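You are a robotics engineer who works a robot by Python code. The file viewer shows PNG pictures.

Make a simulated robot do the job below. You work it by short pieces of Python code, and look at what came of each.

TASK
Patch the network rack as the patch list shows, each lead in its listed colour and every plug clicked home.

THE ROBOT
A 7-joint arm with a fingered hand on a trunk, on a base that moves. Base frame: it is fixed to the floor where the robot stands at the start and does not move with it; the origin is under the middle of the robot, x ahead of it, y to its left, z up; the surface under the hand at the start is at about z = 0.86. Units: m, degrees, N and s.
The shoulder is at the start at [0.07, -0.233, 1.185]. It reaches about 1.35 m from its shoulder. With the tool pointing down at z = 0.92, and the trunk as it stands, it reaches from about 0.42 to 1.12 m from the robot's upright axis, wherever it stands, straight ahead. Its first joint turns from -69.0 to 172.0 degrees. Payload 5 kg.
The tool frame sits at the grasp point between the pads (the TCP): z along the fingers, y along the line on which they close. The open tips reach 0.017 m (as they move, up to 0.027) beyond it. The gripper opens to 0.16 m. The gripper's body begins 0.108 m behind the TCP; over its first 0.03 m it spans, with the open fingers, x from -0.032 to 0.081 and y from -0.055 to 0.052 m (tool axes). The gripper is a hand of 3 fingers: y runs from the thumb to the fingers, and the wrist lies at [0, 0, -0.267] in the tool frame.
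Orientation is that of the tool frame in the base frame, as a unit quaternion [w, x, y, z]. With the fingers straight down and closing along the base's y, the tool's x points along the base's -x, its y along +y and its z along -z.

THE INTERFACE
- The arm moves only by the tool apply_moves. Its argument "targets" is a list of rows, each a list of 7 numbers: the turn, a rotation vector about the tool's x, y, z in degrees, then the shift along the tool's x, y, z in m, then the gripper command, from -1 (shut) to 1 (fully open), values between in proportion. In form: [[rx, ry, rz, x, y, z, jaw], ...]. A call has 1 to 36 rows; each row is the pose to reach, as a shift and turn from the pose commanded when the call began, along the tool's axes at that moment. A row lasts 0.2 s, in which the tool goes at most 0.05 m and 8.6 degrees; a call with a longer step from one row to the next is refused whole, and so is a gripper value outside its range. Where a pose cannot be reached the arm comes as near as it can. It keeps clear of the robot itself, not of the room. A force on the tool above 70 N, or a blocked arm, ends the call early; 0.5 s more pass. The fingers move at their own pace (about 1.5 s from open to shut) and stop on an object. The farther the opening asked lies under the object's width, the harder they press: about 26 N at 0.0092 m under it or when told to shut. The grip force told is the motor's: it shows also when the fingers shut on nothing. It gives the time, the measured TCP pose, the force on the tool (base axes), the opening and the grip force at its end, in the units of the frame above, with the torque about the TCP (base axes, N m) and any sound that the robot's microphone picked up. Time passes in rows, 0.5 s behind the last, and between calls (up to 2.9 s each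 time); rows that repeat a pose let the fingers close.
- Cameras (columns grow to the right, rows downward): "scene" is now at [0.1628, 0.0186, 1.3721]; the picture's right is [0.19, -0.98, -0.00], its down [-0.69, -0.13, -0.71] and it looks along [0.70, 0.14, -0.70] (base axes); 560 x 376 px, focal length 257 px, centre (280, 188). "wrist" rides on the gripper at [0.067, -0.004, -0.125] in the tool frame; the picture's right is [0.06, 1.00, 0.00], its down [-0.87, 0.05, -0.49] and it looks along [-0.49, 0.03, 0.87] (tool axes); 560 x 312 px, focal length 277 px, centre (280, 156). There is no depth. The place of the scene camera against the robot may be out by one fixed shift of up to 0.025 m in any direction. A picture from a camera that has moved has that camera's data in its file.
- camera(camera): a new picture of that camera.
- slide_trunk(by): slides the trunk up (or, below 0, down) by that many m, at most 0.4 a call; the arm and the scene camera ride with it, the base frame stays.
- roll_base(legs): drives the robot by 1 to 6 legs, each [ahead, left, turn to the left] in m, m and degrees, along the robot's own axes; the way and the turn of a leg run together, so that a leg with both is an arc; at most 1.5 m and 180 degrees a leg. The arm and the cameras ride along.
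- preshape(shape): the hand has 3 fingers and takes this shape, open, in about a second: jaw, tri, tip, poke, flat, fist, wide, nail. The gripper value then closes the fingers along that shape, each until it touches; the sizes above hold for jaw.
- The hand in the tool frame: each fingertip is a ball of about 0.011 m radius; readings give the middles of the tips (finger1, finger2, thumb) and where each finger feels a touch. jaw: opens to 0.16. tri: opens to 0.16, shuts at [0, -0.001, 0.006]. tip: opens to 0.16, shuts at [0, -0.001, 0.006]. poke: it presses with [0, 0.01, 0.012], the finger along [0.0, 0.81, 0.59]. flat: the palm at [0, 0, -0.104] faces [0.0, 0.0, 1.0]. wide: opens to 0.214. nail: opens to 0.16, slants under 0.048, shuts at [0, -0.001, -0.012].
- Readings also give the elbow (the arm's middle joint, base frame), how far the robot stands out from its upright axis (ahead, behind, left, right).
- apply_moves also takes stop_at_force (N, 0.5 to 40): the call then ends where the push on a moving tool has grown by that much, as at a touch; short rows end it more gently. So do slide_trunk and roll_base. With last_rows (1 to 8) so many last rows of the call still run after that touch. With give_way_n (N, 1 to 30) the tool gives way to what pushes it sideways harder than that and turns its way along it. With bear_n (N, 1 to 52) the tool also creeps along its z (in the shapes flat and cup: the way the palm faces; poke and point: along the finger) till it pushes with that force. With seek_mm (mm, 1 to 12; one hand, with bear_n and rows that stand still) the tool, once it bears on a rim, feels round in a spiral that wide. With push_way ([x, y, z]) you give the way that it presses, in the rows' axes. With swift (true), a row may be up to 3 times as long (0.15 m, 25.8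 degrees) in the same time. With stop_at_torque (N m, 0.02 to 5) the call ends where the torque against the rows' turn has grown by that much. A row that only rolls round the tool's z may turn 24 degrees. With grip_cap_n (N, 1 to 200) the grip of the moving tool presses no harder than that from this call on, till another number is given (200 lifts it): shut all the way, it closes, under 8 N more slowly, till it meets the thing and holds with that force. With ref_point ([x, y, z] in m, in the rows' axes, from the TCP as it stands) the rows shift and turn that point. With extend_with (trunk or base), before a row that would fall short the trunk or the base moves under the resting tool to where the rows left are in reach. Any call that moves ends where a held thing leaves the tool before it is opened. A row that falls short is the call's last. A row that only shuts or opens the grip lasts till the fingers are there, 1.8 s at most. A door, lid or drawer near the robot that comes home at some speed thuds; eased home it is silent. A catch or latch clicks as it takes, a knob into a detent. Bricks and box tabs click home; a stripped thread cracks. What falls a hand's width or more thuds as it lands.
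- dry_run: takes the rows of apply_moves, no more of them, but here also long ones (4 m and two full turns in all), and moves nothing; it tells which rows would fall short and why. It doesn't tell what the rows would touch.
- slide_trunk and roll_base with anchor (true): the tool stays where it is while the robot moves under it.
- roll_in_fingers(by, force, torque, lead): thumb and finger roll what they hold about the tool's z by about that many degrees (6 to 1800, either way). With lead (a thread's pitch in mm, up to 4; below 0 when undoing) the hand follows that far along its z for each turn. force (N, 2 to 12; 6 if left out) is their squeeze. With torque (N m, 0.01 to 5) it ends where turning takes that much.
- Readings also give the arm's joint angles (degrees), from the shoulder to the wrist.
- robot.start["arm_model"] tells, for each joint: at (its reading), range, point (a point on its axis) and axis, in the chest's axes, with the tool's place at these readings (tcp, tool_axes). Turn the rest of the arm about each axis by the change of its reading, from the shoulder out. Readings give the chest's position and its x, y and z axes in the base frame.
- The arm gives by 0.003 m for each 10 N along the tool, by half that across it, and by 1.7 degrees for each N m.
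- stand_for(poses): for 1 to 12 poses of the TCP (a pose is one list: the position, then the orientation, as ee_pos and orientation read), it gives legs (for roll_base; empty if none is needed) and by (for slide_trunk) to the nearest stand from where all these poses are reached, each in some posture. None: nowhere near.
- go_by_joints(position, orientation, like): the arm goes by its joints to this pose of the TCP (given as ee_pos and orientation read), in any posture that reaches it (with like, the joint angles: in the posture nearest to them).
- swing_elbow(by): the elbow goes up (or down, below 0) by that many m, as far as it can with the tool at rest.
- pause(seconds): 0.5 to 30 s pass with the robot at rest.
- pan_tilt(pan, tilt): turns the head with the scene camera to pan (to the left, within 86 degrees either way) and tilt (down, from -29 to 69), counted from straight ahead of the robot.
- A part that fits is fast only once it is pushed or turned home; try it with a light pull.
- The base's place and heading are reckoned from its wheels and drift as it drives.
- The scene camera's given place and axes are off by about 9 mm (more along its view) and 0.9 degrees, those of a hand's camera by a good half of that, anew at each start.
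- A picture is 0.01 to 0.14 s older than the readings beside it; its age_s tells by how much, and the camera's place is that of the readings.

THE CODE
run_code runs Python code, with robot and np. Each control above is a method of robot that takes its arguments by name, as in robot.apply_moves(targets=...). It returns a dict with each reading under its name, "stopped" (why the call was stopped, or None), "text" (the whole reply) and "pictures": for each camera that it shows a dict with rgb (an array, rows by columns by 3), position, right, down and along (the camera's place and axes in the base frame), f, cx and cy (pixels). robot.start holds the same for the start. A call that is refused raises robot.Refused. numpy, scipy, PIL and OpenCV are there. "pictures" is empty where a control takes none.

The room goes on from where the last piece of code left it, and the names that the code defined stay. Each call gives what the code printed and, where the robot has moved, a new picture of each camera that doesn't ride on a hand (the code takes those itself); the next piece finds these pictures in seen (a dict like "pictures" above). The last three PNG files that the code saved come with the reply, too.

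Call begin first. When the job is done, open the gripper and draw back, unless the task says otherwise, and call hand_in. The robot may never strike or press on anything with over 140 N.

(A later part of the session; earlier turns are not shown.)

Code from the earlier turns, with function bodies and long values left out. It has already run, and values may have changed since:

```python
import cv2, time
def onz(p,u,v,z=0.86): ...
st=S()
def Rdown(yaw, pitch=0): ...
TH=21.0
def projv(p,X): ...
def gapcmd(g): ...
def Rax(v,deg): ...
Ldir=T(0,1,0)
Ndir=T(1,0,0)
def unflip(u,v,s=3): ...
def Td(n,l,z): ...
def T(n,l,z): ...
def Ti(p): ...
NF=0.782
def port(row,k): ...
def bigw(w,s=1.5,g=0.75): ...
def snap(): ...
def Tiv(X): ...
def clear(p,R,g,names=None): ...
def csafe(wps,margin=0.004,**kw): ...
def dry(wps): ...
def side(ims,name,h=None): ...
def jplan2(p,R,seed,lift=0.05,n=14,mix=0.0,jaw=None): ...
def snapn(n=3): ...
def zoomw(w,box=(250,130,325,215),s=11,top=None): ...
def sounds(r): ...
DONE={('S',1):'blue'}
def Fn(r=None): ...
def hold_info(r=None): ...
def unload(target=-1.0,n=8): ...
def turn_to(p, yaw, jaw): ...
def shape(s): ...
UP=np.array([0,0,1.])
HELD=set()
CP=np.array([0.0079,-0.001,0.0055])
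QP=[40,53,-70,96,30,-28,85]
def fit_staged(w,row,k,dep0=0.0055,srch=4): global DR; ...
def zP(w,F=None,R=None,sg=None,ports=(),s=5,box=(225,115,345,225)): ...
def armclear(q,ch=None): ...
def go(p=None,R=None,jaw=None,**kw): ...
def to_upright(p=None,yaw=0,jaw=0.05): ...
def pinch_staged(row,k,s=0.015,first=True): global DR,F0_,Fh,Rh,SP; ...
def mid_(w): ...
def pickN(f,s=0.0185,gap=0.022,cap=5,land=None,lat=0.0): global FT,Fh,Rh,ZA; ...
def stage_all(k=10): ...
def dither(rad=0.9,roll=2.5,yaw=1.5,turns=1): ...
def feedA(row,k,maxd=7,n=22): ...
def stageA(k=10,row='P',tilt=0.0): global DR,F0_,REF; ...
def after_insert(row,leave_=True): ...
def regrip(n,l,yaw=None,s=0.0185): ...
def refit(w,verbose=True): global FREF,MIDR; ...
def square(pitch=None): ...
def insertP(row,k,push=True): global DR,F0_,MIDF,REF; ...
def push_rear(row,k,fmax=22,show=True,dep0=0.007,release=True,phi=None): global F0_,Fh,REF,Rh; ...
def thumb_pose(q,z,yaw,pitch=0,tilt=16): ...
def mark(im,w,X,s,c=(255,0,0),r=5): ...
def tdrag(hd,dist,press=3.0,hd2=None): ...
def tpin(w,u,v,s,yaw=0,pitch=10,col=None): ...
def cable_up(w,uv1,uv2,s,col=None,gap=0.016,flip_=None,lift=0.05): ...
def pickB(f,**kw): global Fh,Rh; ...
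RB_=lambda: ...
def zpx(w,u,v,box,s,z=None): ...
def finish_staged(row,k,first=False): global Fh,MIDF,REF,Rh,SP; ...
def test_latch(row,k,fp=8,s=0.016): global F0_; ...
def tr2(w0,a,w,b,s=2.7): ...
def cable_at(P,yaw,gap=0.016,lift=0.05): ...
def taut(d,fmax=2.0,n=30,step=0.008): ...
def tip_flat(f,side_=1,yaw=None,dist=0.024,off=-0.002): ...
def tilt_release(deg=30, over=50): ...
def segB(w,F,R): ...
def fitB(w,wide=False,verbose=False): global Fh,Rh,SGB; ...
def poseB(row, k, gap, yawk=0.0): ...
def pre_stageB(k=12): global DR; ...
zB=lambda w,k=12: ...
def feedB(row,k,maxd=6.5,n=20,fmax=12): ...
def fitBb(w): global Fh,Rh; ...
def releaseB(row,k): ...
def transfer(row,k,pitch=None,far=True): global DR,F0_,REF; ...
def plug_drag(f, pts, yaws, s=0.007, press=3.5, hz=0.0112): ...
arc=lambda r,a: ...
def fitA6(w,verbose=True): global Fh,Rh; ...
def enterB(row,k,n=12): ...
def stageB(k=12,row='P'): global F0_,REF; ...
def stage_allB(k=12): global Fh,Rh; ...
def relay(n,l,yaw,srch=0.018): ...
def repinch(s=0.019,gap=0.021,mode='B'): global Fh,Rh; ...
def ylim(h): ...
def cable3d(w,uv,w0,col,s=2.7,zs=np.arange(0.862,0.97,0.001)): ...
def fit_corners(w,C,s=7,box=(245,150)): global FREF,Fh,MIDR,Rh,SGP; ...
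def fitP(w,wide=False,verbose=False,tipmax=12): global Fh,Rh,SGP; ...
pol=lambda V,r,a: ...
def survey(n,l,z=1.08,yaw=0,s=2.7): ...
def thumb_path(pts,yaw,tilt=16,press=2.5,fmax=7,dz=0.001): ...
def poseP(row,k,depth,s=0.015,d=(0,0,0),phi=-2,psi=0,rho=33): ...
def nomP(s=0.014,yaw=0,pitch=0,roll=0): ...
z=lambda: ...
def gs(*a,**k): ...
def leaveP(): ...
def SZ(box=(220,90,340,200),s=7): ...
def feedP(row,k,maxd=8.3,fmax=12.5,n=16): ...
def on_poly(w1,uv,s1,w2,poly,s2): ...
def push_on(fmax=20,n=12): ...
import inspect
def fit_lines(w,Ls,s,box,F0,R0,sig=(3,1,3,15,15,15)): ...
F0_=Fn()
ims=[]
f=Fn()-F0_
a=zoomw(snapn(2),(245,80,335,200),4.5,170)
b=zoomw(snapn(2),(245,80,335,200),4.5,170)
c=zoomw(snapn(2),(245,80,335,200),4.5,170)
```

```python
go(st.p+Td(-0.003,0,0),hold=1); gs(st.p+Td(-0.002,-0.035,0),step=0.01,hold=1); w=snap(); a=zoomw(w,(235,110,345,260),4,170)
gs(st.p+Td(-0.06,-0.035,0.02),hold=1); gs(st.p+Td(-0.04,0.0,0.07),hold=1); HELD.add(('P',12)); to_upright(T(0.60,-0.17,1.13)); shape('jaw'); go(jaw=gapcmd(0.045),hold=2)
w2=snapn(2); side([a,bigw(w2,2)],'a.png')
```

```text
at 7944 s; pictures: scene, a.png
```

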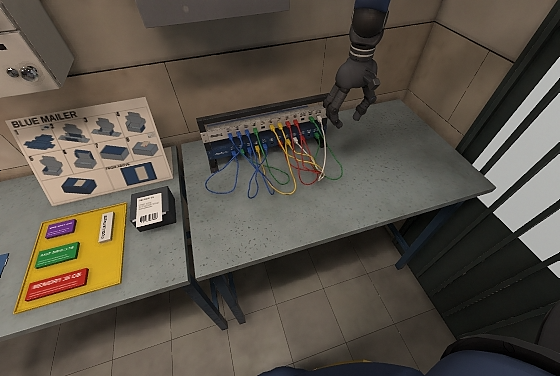

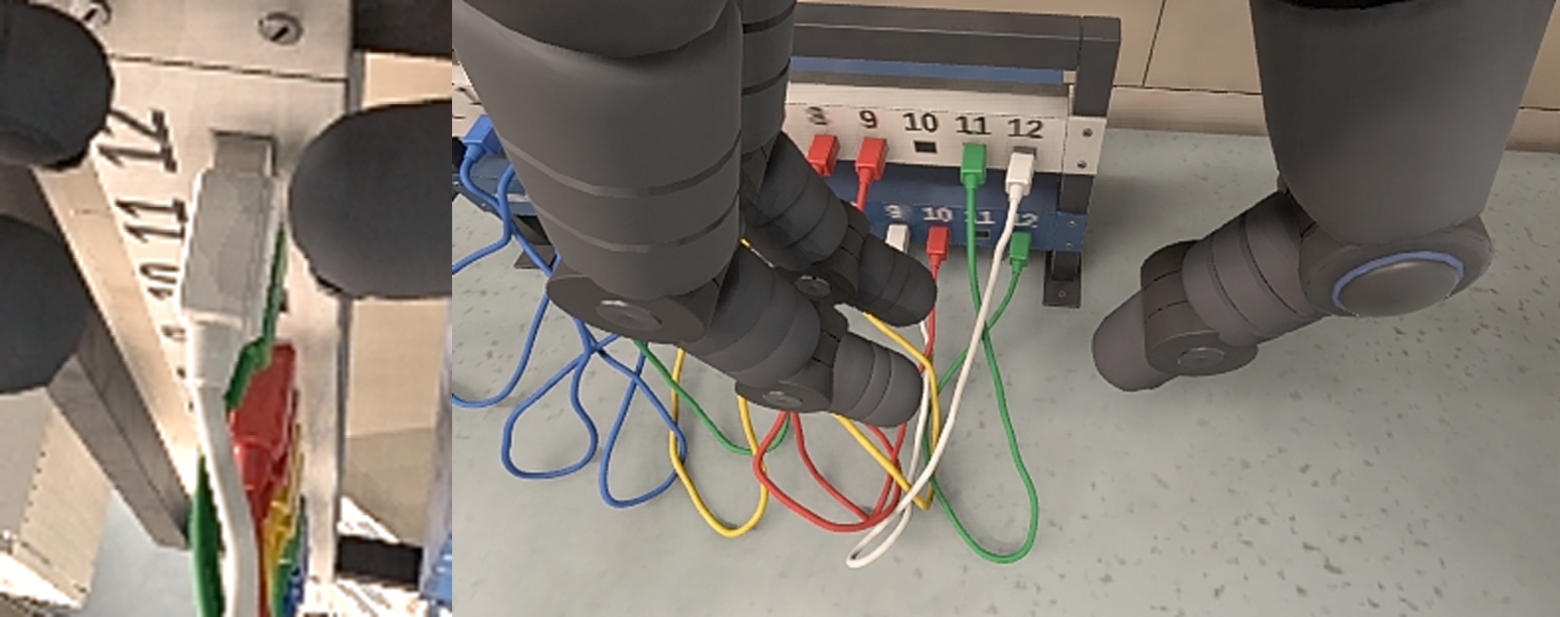

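```python
go(jaw=gapcmd(0.035),hold=1)
p,R=poseP('P',12,0.006,0.015)
wp=jplan2(p+Td(-0.08,0.03,0.035),R,QP,lift=0.02,jaw=None,mix=0.0); t=dry(wp); print(t[:100]); assert t.startswith('every')
r=csafe(wp,step=0.04,margin=0.004,hold=3,stop_at_force=4); print(r['stopped'],Ti(st.p),Ti(st.r['elbow']).round(2),'%.3f'%armclear(st.r['joint angles']))
w=snapn(2); side([bigw(w,1.7),SZ((260,100,380,220),4.5)],'a.png'); print(Tiv(w['tcp']+w['R'].apply(w['tips'])).round(3))
```

```text
every row is in reach
fingertips at the last pose, as now bent (base frame): [[0.651, 0.047, 1.075],
None [ 0.6756 -0.1436  1.0437] [ 0.17 -0.45  1.29] 0.080
[[ 0.679 -0.145  1.073]
 [ 0.679 -0.171  1.058]
 [ 0.68  -0.127  1.018]]
at 7957 s; pictures: scene, a.png
```

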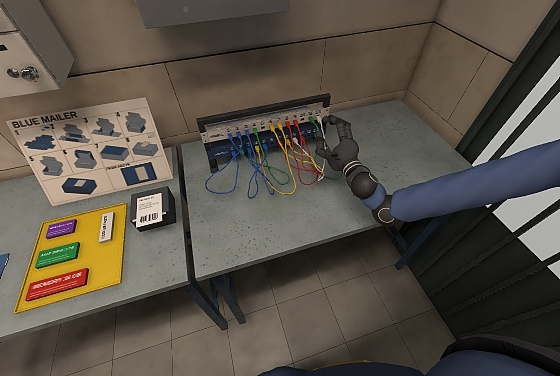

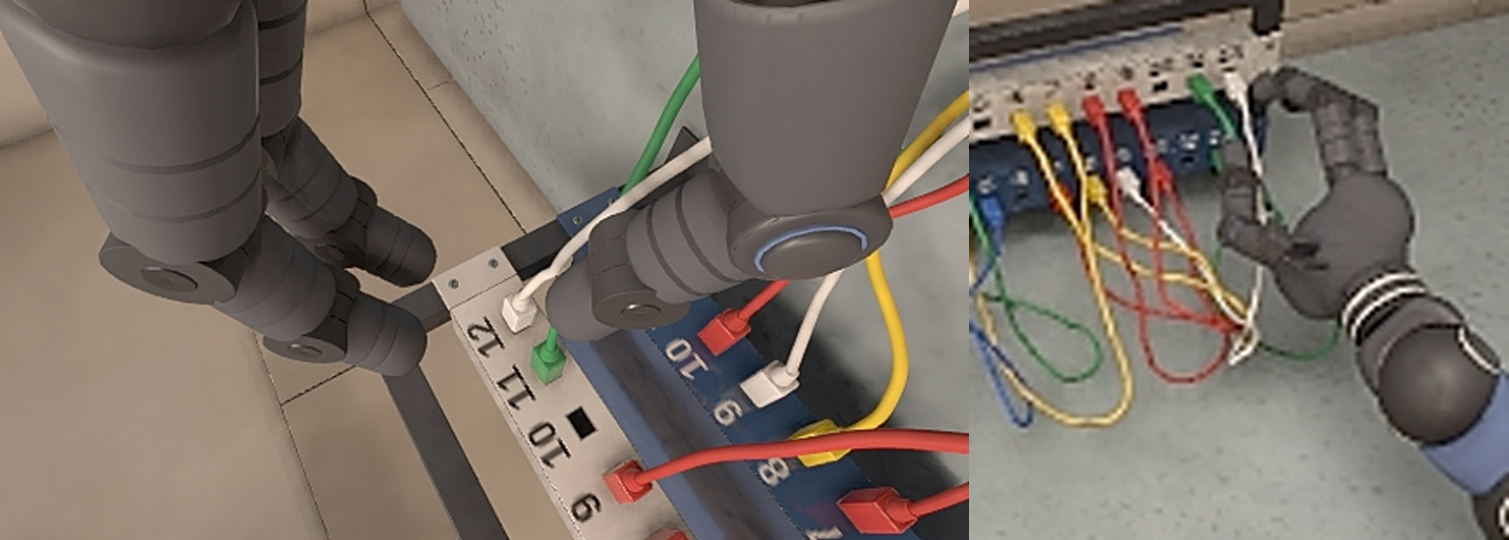

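```python
wL=w
def tri_poly(wa,pa,sa,wb,poly,sb):
    out=[]; poly=np.array(poly,float); D=np.concatenate([np.linspace(poly[i],poly[i+1],40) for i in range(len(poly)-1)])
    for u,v in pa:
        zs=np.arange(0.87,1.04,0.0005); X=np.array([onz(wa,*unflip(u,v,sa),z_) for z_ in zs]); U=(np.array([560,312])-projv(wb,X))*sb
        d=np.linalg.norm(U[:,None]-D[None],axis=2).min(1); i=d.argmin(); out.append([*Ti(X[i]),d[i]])
    return np.round(out,3)
print(tri_poly(w2,[(565,197),(561,218),(552,248),(540,290),(523,350),(503,410)],2,wL,[(520,302),(528,292),(556,268),(565,250),(600,220),(650,183),(708,145),(800,90)],1.7))
print(port('P',12).round(3),Ti(port('P',12)),Ti(port('P',11)))
print(Ti(p),CP); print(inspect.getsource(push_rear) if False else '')
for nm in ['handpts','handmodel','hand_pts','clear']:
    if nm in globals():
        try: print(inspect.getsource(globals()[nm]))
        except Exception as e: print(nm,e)
```

```text
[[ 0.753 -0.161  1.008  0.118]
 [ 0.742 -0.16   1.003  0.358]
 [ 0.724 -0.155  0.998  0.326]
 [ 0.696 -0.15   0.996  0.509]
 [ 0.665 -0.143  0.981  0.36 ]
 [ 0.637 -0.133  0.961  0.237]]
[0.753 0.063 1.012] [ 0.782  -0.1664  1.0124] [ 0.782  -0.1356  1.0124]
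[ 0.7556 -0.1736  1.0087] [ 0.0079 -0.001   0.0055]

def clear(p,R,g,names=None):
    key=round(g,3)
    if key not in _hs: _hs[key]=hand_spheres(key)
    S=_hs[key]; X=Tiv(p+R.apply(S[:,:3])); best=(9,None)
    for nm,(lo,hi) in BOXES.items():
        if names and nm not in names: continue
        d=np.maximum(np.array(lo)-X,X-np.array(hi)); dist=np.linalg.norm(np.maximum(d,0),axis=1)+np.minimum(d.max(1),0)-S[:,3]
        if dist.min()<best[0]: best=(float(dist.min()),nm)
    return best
at 7957 s; pictures: none, as the robot has not moved
```

```python
gs(p+Td(-0.06,0.036,0.012),R,step=0.01,hold=1,f=2.5); gs(p+Td(-0.03,0.027,0.0),R,step=0.01,hold=3,f=2.5); print(Fn().round(1))
w=snapn(3); DR=np.array([0.001,-0.001,0.002]); F1,R1,v,sg=fit_staged(w,'P',12); side([zP(w,F1,R1,sg,s=5),bigw(w,1.7)],'a.png')
```

```text
[ 0.1  0.1 -0.1]
rack [ 0.9 -1.1  3.7] [ 1.2 16.5] plug 11.3 [ 1.9  0.5  0.2 -4.7  3.  -0. ]
at 7960 s; pictures: scene, a.png
```

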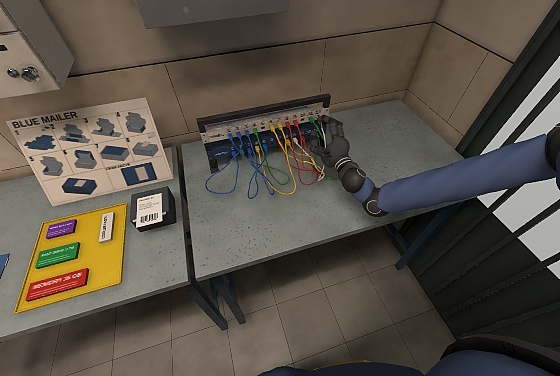

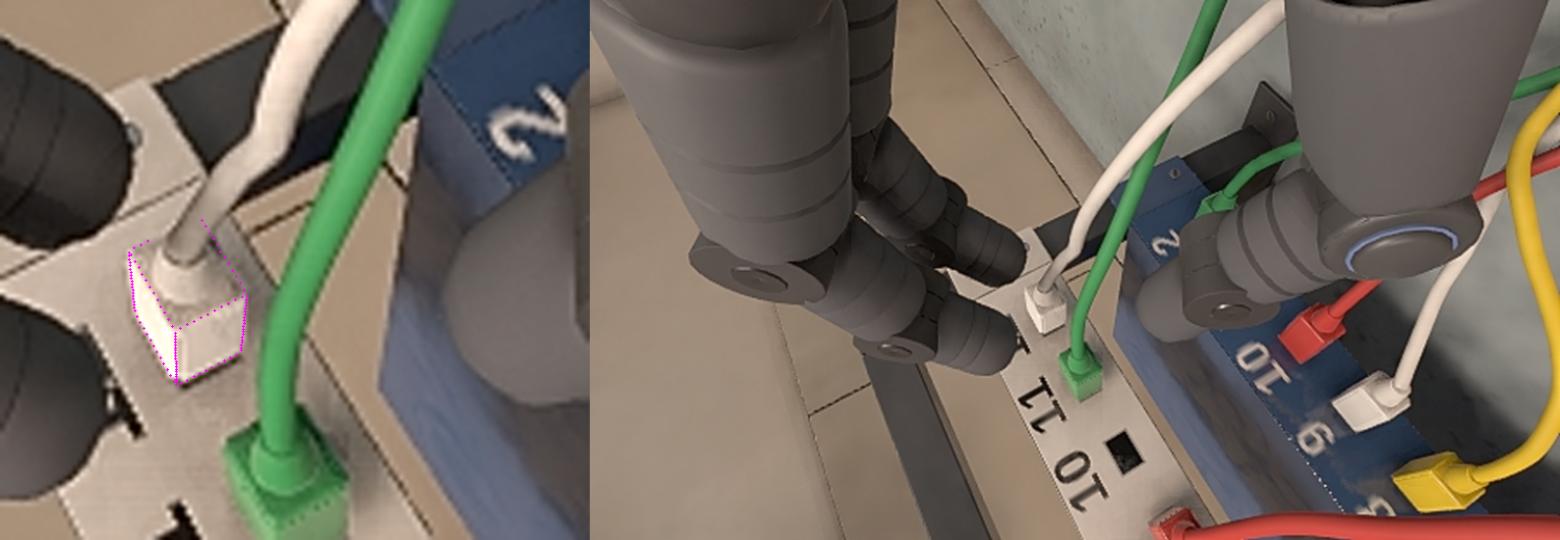

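```python
ims=pinch_staged('P',12,first=False); w=snapn(2); ims.append(zoomw(w,(235,140,345,260),4.5,220)); side(ims,'a.png'); print((Fn()-F0_).round(1))
```

```text
rack [ 0.2 -1.   2.4] [ 1.2 16.5] plug 11.3 [ 1.7  0.5  0.2 -4.8  2.6  0. ]
rack [ 0.1 -1.3  3.2] [1.  9.4] plug 13.3 [ 2.   0.6 -0.2 -1.8  4.  -0.3]
corr [3.8 0.  1.3] depth 9.2
rack [ 0.6 -1.6  3.1] [1.  9.4] plug 14.6 [ 0.1  0.6 -0.2 -1.3  4.5 -0.7]
corr [ 0.7 -0.2  0.1] depth 9.3
gap 0.0021 F 10.2 [  9.    0.6 -16.1] [[11.0, 3.0, 8.0], None, [6.0, -10.0, 5.0]]
[-1.9  0.2  0.1]
at 7972 s; pictures: scene, a.png
```

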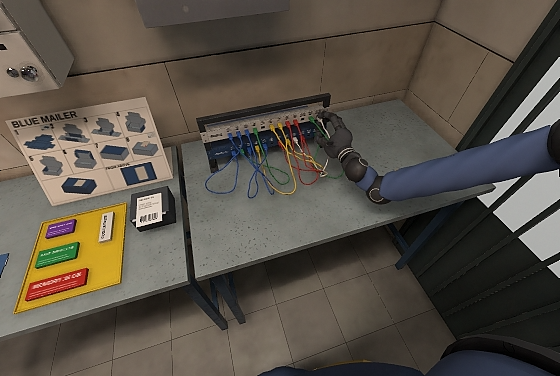

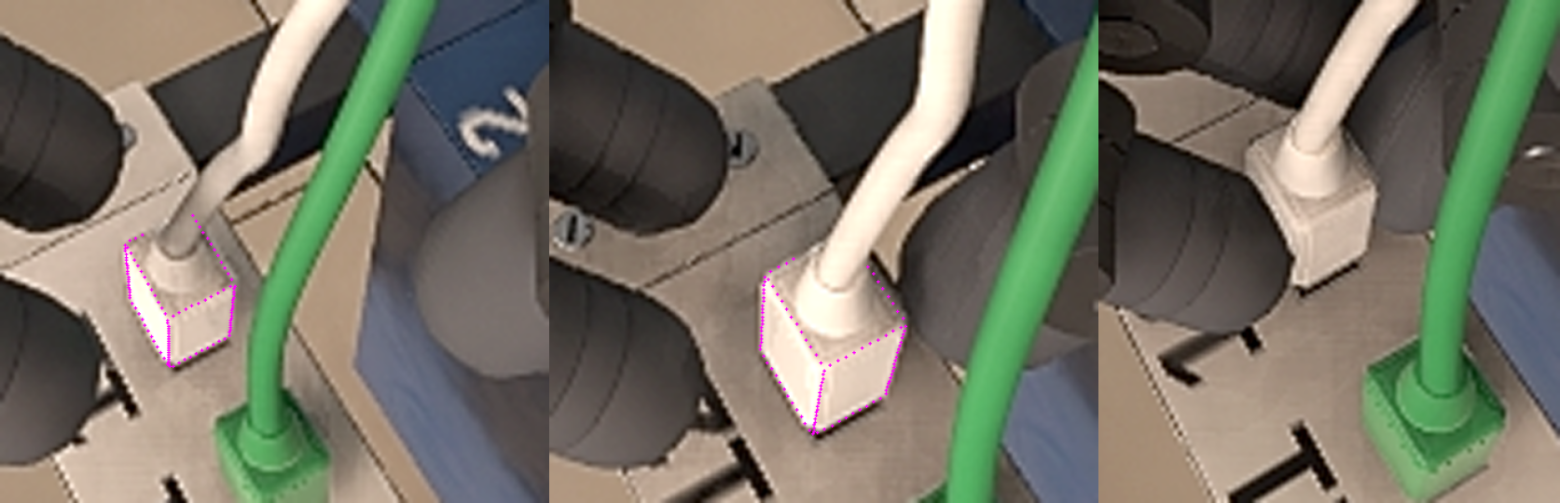

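```python
HELD.discard(('P',12)); go(jaw=-1,hold=2,grip_cap_n=26); hold_info(); s_=push_on(); hold_info(); w=snapn(2); side([zoomw(w,(235,140,345,260),6,220)],'a.png')
```

```text
gap 0.0016 F 11.7 [  9.   -0.4 -16.1] [[11.0, 4.0, 7.0], None, [4.0, -8.0, 6.0]]
[-2.  1.  0.] [17. 21. 19.] 
[-3.  1.  0.] [17. 21. 20.] 
[-6.  0. -0.] [17. 20. 20.] 
[-9.  0.  0.] [16. 19. 19.] 
[-11.   1.   0.] [15. 18. 18.] 
[-11.   1.  -1.] [14. 17. 17.] 
[-14.   0.   0.] [13. 17. 16.] 
[-12.  -0.   0.] [12. 15. 15.]  snapped False
gap 0.0016 F 26.2 [ 10.2  -4.  -14.4] [[10.0, 4.0, 7.0], None, [1.0, -7.0, 3.0]]
at 7986 s; pictures: scene, b.png, a.png
```

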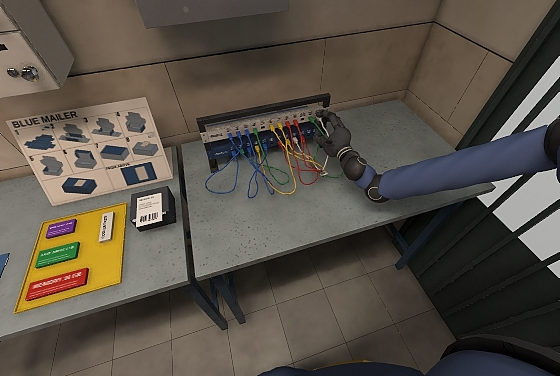

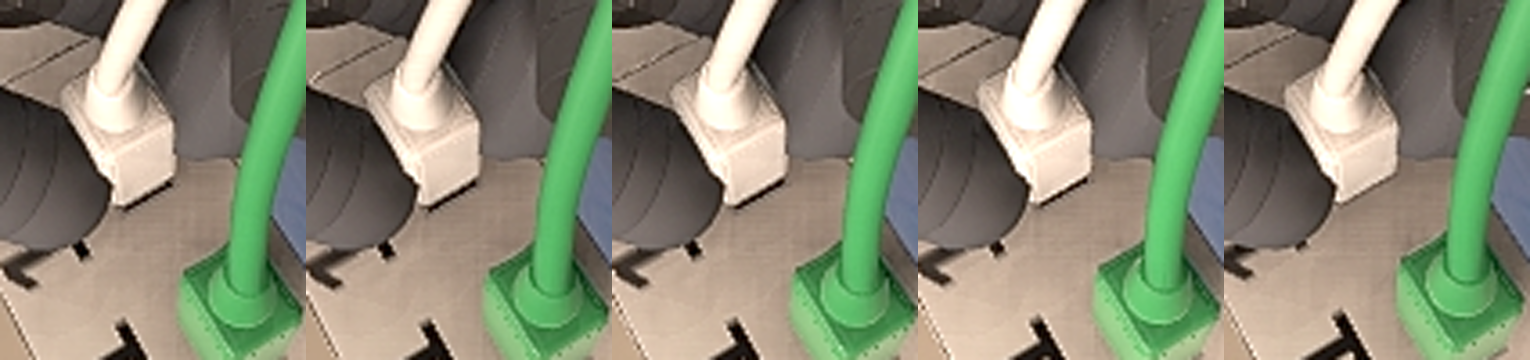

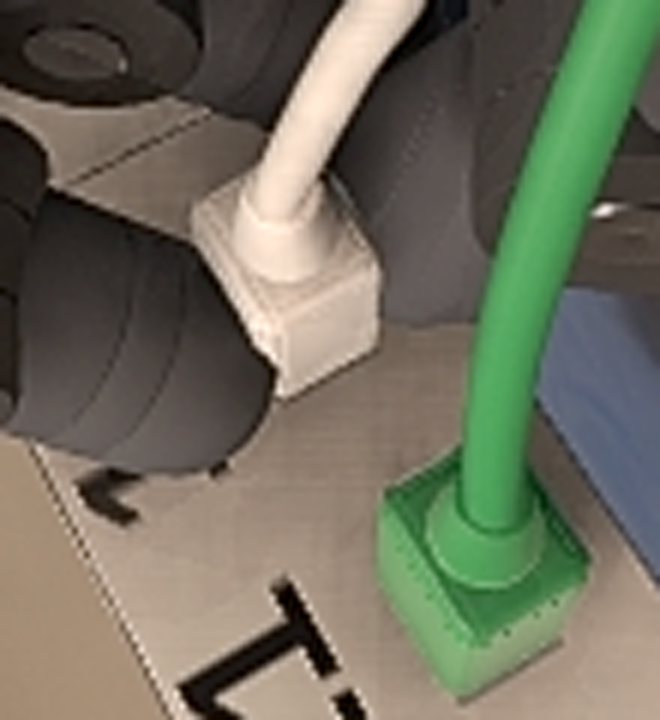

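```python
ims=[]
for i in range(4):
    r=go(st.p+Ndir*0.001,hold=2); f=Fn()-F0_; w=snap(); d=((NF+DR[0]-Tiv(w['tcp']+w['R'].apply(w['tips']))[:,0])*1000); ims.append(z()); print(f.round(1),d.round(1),sounds(r))
    if f[0]<-19: break
hold_info(); side(ims,'a.png')
```

```text
[-12.4   0.2  -0.2] [11.8 15.3 14.9] []
[-16.8  -0.3   0.5] [11.5 15.  14.6] []
[-20.7  -0.1  -0.7] [10.7 14.2 13.9] []
gap 0.0022 F 26.7 [ 10.2  -4.  -14.4] [[10.0, 4.0, 9.0], None, [2.0, -7.0, 3.0]]
at 7988 s; pictures: scene, a.png
```

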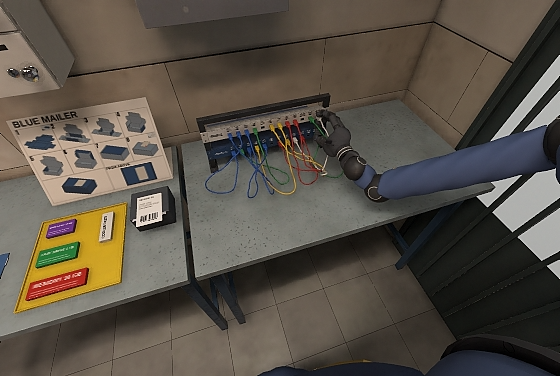

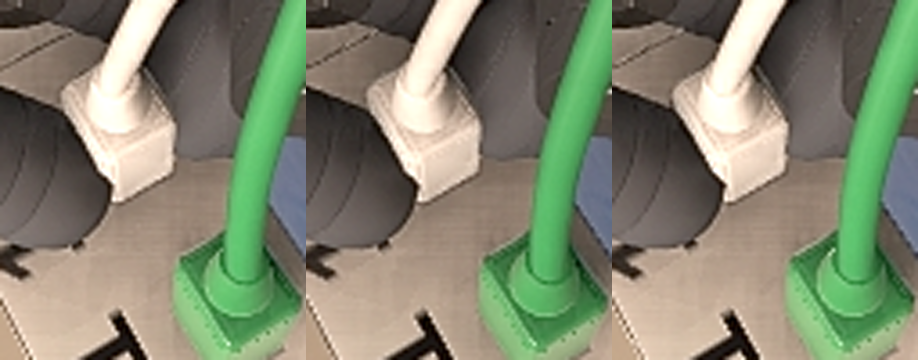

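```python
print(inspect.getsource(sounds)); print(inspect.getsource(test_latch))
unload(); print((Fn()-F0_).round(1))
import dis; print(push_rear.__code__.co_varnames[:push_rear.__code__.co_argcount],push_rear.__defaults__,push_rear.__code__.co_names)
```

```text
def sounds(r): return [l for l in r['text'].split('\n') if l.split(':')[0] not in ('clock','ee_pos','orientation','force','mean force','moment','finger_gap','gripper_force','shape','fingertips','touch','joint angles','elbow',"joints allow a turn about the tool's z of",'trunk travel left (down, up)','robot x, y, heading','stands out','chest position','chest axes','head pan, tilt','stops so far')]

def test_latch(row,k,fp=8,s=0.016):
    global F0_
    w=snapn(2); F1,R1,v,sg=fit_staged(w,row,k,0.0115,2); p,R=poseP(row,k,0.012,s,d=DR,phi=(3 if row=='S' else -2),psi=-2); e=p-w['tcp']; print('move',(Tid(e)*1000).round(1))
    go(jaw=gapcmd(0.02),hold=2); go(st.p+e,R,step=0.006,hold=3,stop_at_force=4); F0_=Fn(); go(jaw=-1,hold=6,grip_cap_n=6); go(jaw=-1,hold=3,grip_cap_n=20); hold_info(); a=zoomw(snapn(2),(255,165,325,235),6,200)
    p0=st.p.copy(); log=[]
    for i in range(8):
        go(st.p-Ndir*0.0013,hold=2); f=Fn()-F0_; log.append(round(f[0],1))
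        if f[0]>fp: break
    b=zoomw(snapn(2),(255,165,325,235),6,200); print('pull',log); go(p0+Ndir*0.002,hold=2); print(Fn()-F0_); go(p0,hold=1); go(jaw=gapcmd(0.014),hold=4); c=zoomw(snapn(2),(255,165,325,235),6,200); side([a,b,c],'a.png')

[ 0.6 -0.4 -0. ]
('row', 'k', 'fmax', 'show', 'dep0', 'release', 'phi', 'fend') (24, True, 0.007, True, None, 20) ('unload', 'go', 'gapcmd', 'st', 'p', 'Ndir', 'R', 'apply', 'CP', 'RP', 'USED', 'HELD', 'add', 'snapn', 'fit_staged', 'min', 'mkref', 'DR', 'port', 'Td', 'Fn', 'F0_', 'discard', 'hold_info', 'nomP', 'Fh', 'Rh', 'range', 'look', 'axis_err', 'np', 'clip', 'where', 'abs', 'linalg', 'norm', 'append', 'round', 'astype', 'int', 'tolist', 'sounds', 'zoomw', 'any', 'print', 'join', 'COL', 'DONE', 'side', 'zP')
at 7991 s; pictures: scene
```

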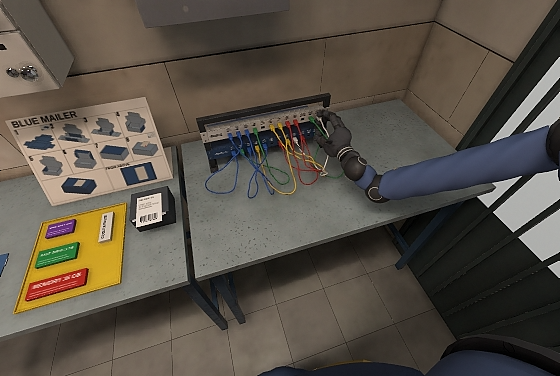

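```python
ok,w=push_rear('P',12,dep0=0.011); print(ok); side([zoomw(w,(235,150,345,260),6,220)],'a.png')
```

```text
rack [ 0.7 -1.6  2.9] [1.  9.4] plug 10.8 [ 0.4  0.1  0.2 -4.3  1.2  1.8]
gap 0.0 F 4.8 [ 10.3   3.6 -10.8] [[11.0, 3.0, 10.0], None, [5.0, -5.0, 8.0]]
31.5(-0.7,-0.7)[-5, 1, -1] 31.4(0.5,0.9)[-9, 1, 0] 29.6(0.1,-0.1)[-11, 0, 0]['heard: snap'] 29.7(0.3,0.5)[-12, 0, 0] 29.3(0.5,0.9)[-16, 1, 0] 29.4(0.5,1.1)[-16, 2, 0] 29.1(0.2,0.8)[-19, 0, -3] 29.3(0.1,-0.0)[-22, 0, -2] snapped True
gap 0.0 F 5.0 [ 10.6   3.6 -10.5] [[12.0, 4.0, 10.0], None, [4.0, -5.0, 8.0]]
True
at 8008 s; pictures: scene, b.png, a.png
```

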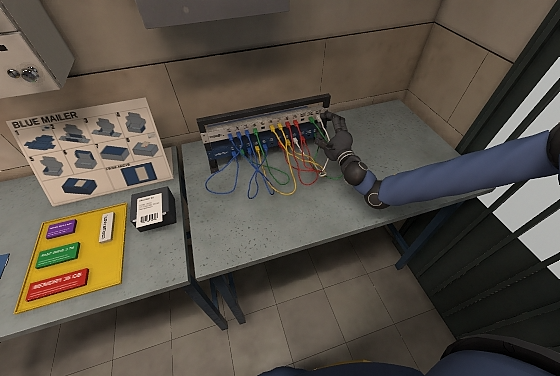

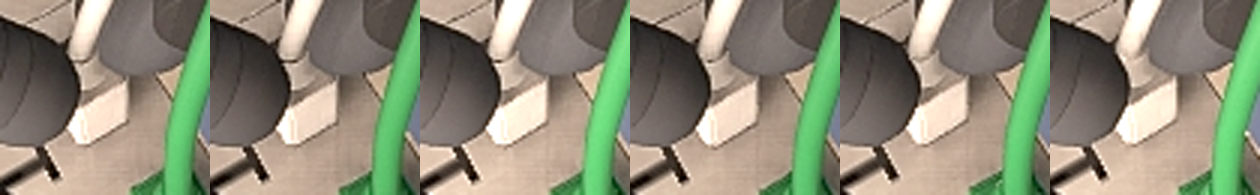

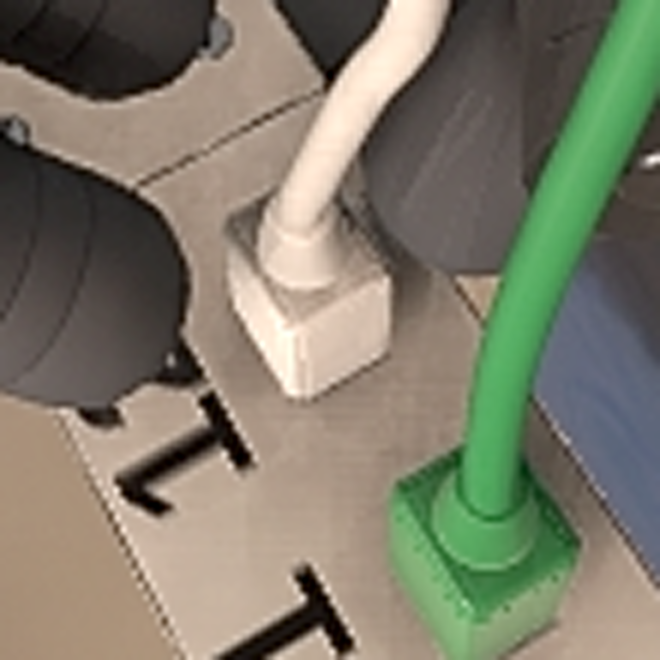

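```python
print(Ti(st.p)); go(jaw=gapcmd(0.035),hold=3)
gs(st.p+Td(-0.012,0.02,0.0),step=0.008,f=2.5); gs(st.p+Td(-0.012,0.03,0.003),step=0.008,hold=2,f=2.5); print(Fn().round(1),Ti(st.p))
w=snapn(2); side([bigw(w,1.7),SZ((260,100,380,220),4.5)],'a.png')
```

```text
[ 0.7474 -0.1748  1.0126]
[-0.4 -0.1  0.2] [ 0.7234 -0.1248  1.0156]
at 8013 s; pictures: scene, a.png
```

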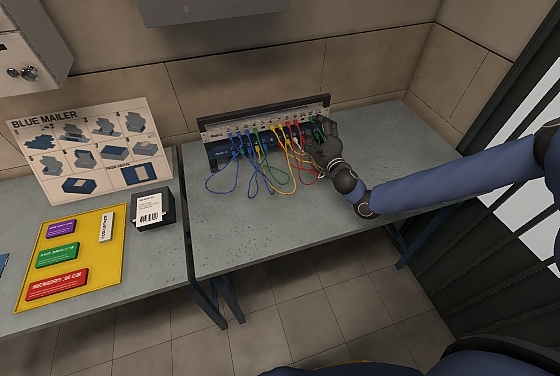

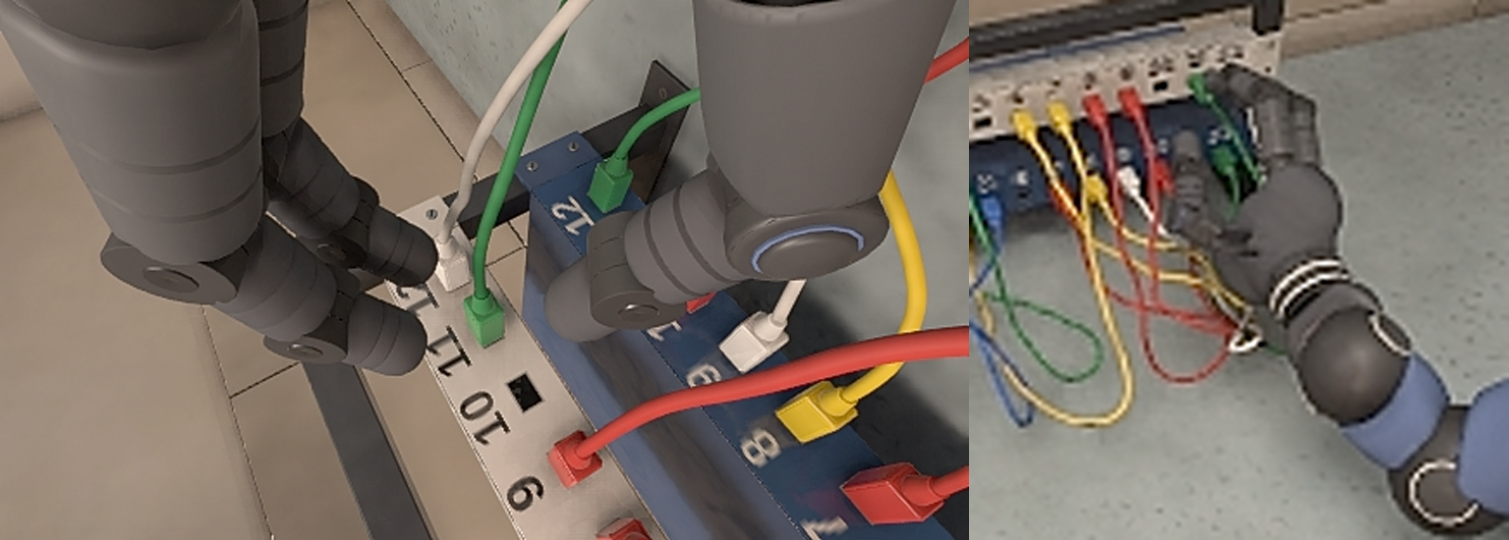

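```python
gs(st.p+Td(-0.03,0.0,0.04),step=0.012,f=2.5); gs(st.p+Td(-0.04,0.0,0.09),step=0.02,hold=2,f=3)
after_insert('P',leave_=False); print(len(DONE),Ti(st.p))
w=survey(0.60,0.0,1.16,0)
```

```text
20 [ 0.52   -0.1248  1.14  ]
elbow [ 0.34 -0.32  1.63]
at 8044 s; pictures: scene, a.png
```

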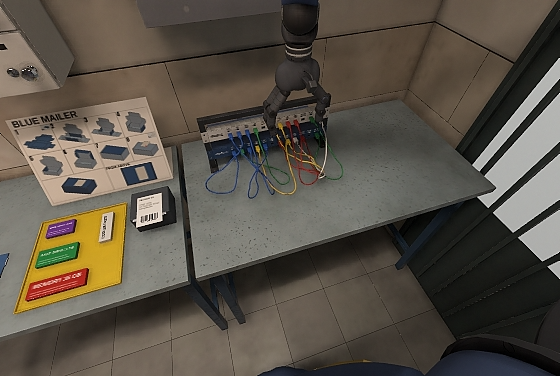

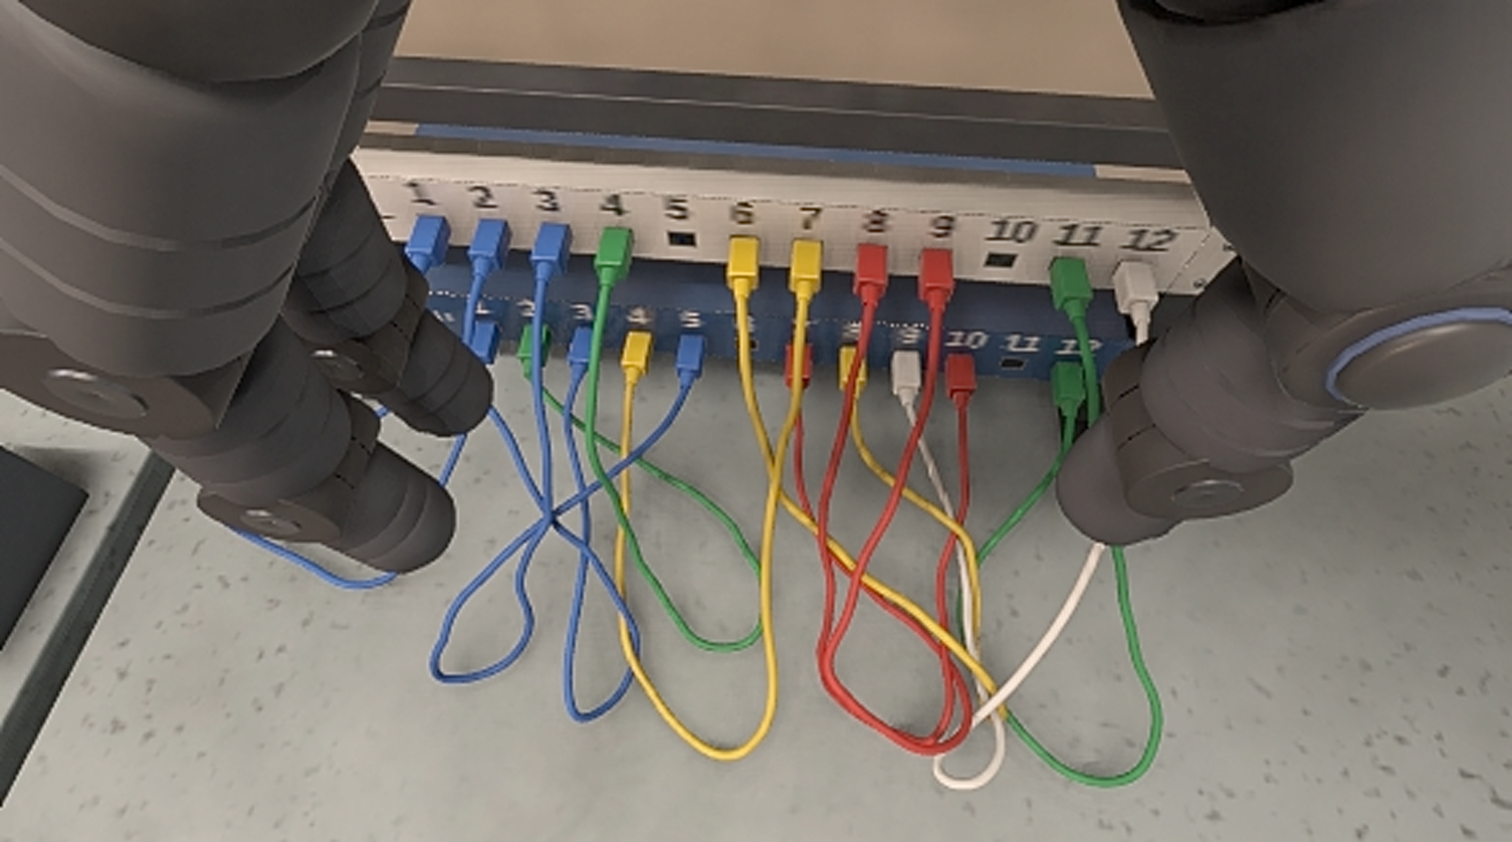

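```python
j=gapcmd(0.09)
csafe(turn_to(T(0.60,0.12,1.14),120,j),stop_at_force=4); csafe(turn_to(T(0.62,0.14,1.13),180,j),stop_at_force=4)
RI=Rax(Ldir,-22)*Rdown(TH+180); pI=T(0.715,0.14,1.07)
print(clear(pI,RI,0.09), Ti(pI+RI.apply([0.067,-0.004,-0.125]))); wp=[(T(0.68,0.14,1.10),RI,j),(pI,RI,j)]; print(dry(wp)[:80])
csafe(wp,step=0.02,hold=3,stop_at_force=3); w=snapn(4); side([cv2.resize(w['rgb'].astype('u1'),None,fx=2.7,fy=2.7,interpolation=cv2.INTER_CUBIC)],'a.png'); print(Ti(st.r['elbow']).round(2))
```

```text
(0.042344602621002765, 'bar') [0.7303 0.144  1.211 ]
every row is in reach
fingertips at the last pose, as now bent (base frame): [[0
[ 0.43 -0.19  1.61]
at 8058 s; pictures: scene, a.png
```

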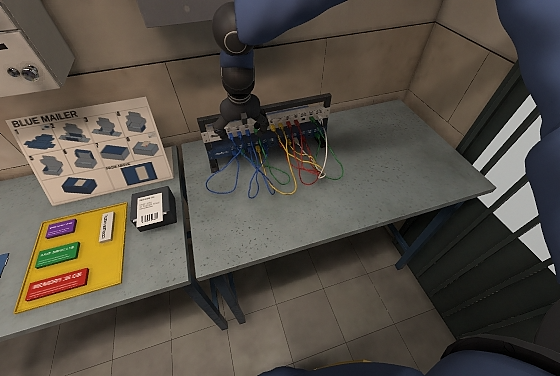

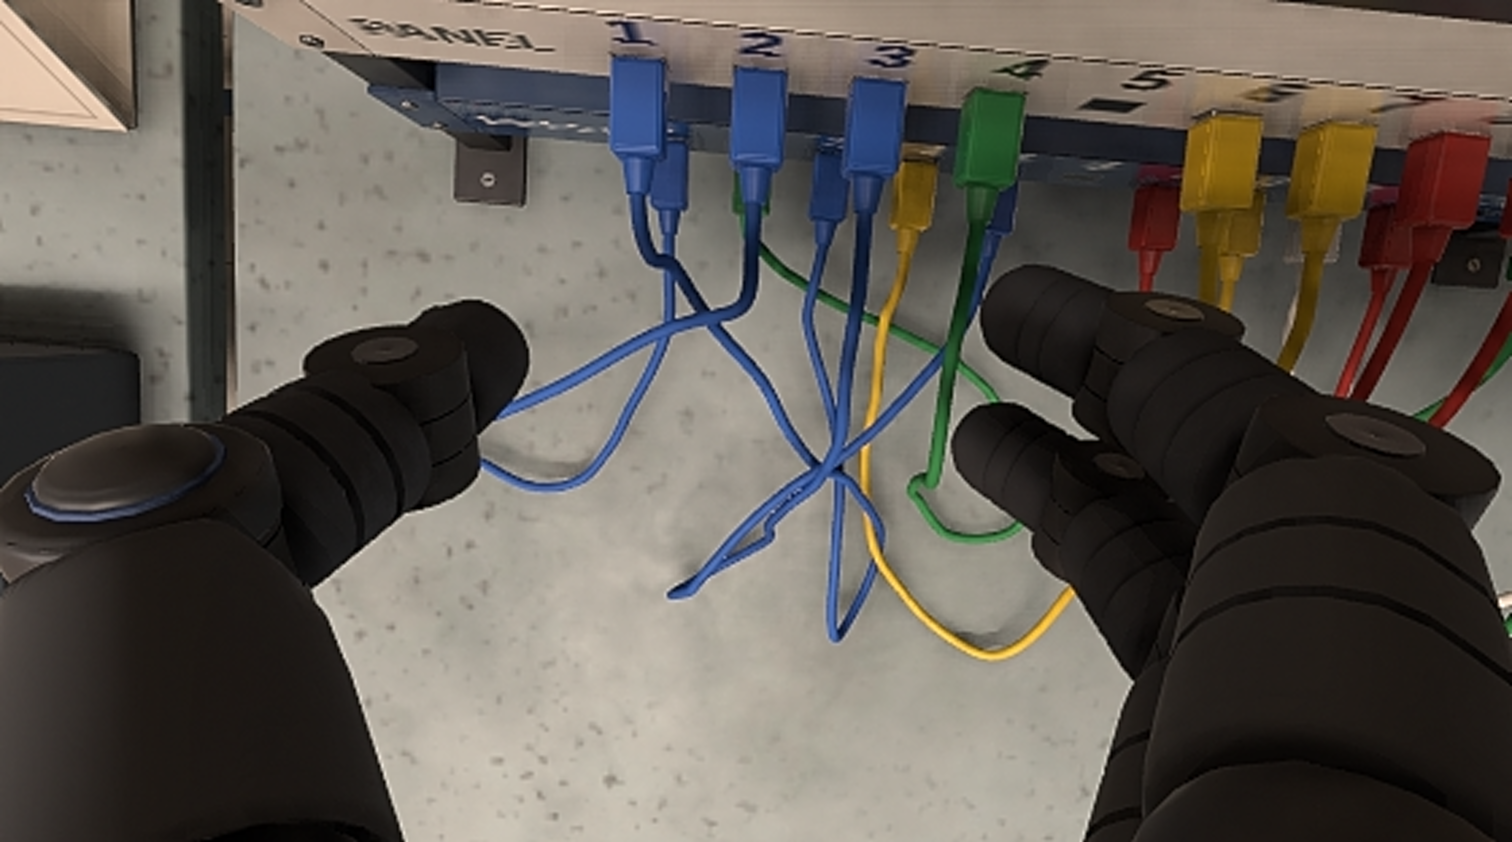

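```python
RI=Rax(Ldir,-28)*Rdown(TH+180); ls=[0.20,0.155,0.11,0.065,0.02,-0.025,-0.07,-0.115,-0.16,-0.205]
print([clear(T(0.742,l,1.06),RI,0.09) for l in (0.2,0,-0.205)], Ti(T(0.742,0,1.06)+RI.apply([0.067,-0.004,-0.125])))
print(dry([(T(0.742,l,1.06),RI,j) for l in ls])[:60])
```

```text
[(0.016182619046853496, 'bar'), (0.01618261904685339, 'bar'), (0.022817373877823035, 'panel')] [0.7425 0.004  1.2018]
every row is in reach
fingertips at the last pose, as now be
at 8058 s; pictures: scene
```

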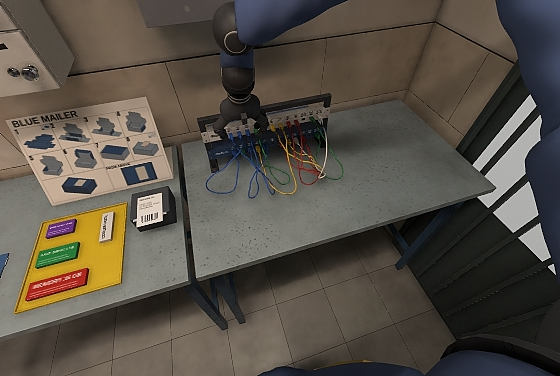

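```python
j=gapcmd(0.11); INS=[]
for l in ls:
    r=csafe([(T(0.735,l,1.068),RI,j)],step=0.02,hold=3,stop_at_force=2.5)
    if r['stopped']: print('stopped',l,Fn()); break
    INS.append((l,snapn(5)))
def rect(w,row,k,res=0.00012,hw=0.014):
    P=port(row,k); ns=np.arange(0.008,-0.034,-res); l_=np.arange(hw,-hw,-res); G=P+UP*0.0056+ns[:,None,None]*Ndir+l_[None,:,None]*Ldir
    U=projv(w,G.reshape(-1,3)).reshape(len(ns),len(l_),2).astype('f4'); return cv2.remap(w['rgb'].astype('f4'),U[...,0],U[...,1],cv2.INTER_CUBIC)
def tone(im,top=170): return (255*np.clip(im/top,0,1)**0.7).astype('u1')
ims=[]
for k in (1,2,3,4,6,7,8,9,11,12):
    l,w=min(INS,key=lambda x:abs(x[0]+0.004-Ti(port('P',k))[1])); ims.append(tone(rect(w,'P',k,0.00016,0.012)))
side(ims,'a.png')
side([np.vstack([tone(cv2.resize(w['rgb'][0:130,190:370].astype('f4'),None,fx=2.8,fy=2.8,interpolation=cv2.INTER_CUBIC),130) for l,w in INS[i*3:i*3+3]]) for i in range(3)],'b.png')
```

```text
at 8084 s; pictures: scene, a.png, b.png
```

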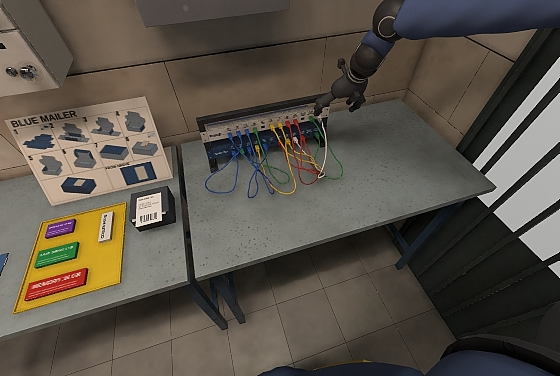

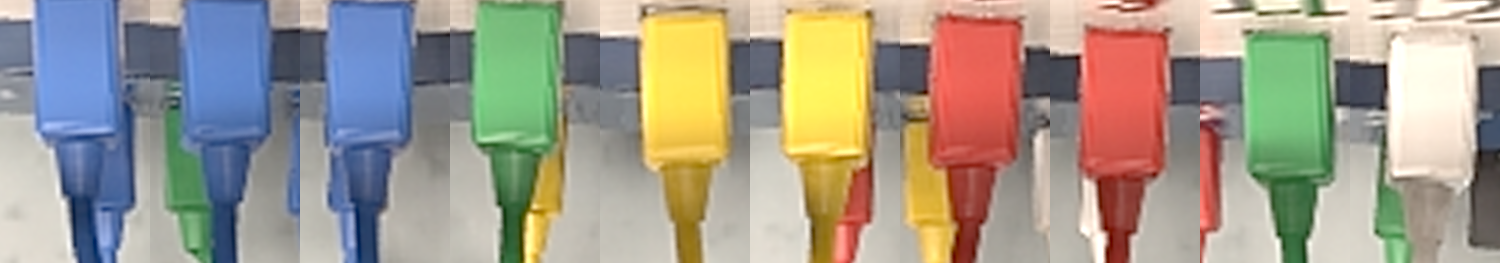

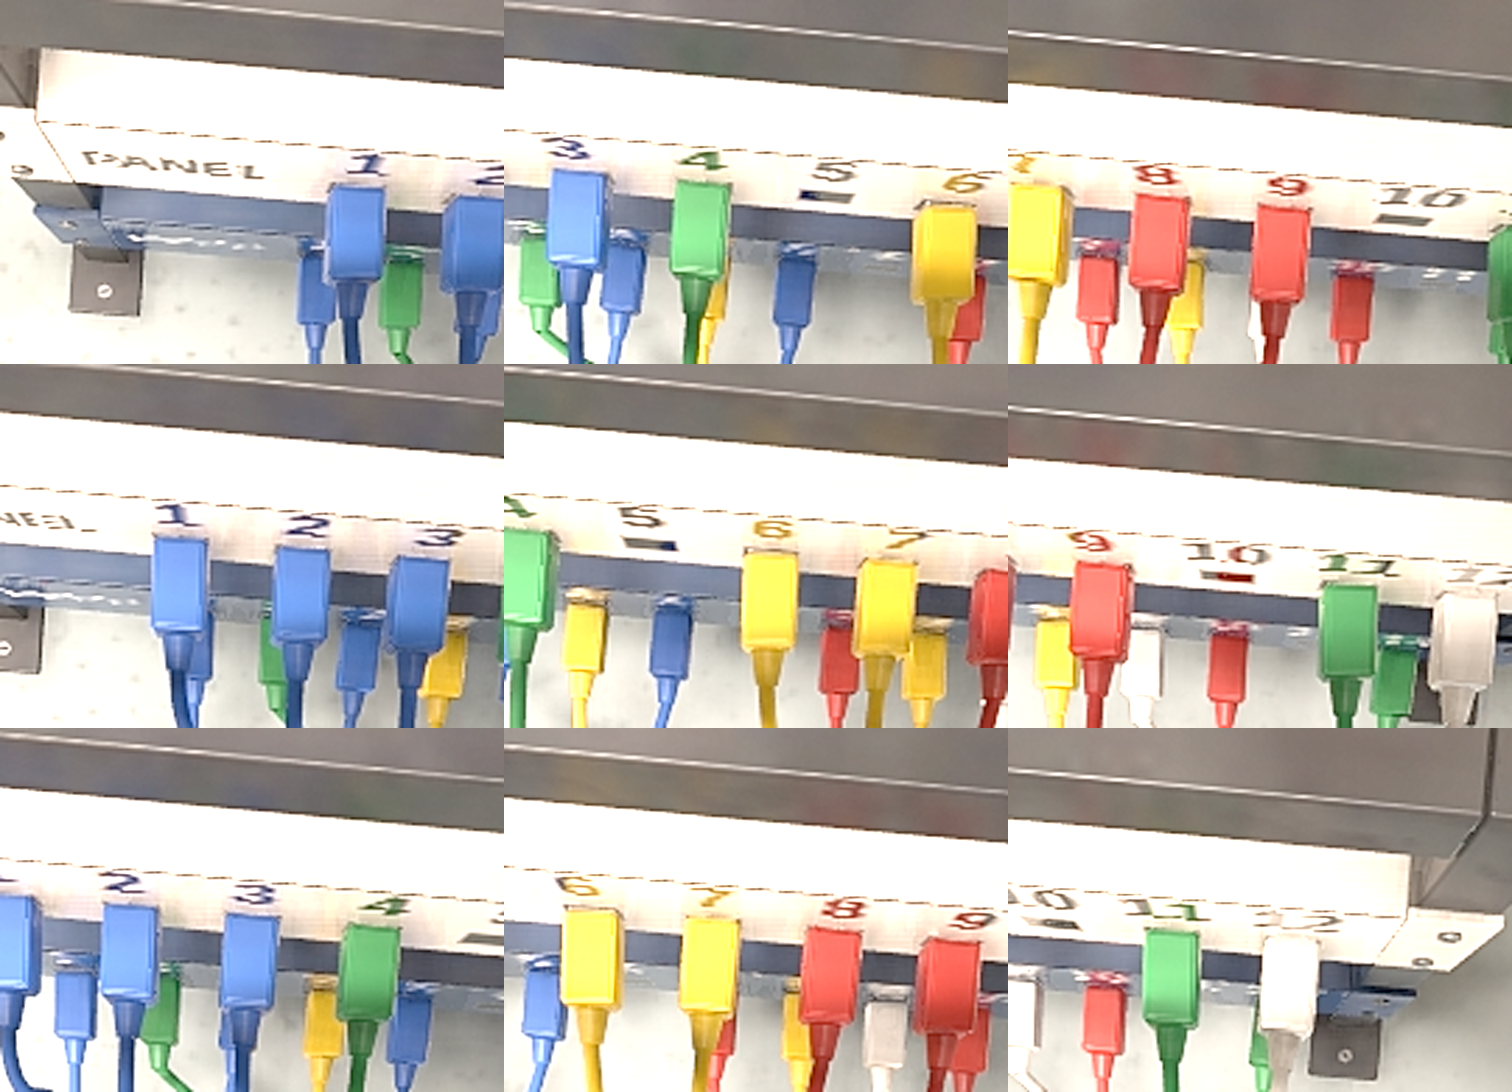

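```python
def strip(w,row,lc,hw=0.075,res=0.0001,n0=0.012,n1=-0.030):
    P=port(row,1); P=P+Ldir*(lc-Ti(P)[1]); ns=np.arange(n0,n1,-res); l_=np.arange(hw,-hw,-res); G=P+UP*0.0056+ns[:,None,None]*Ndir+(l_[None,:,None]*(Ldir+0.0165*Ndir))
    U=projv(w,G.reshape(-1,3)).reshape(len(ns),len(l_),2).astype('f4'); return cv2.remap(w['rgb'].astype('f4'),U[...,0],U[...,1],cv2.INTER_CUBIC)
out=[]
for i in (3,4,5):
    l,w=INS[i]; im=tone(strip(w,'P',l+0.0),200).copy()
    for y in range(0,420,50): im[y,::6]=(255,0,255)
    out.append(im[40:400])
side([np.vstack(out)],'a.png')
```

```text
at 8084 s; pictures: a.png
```

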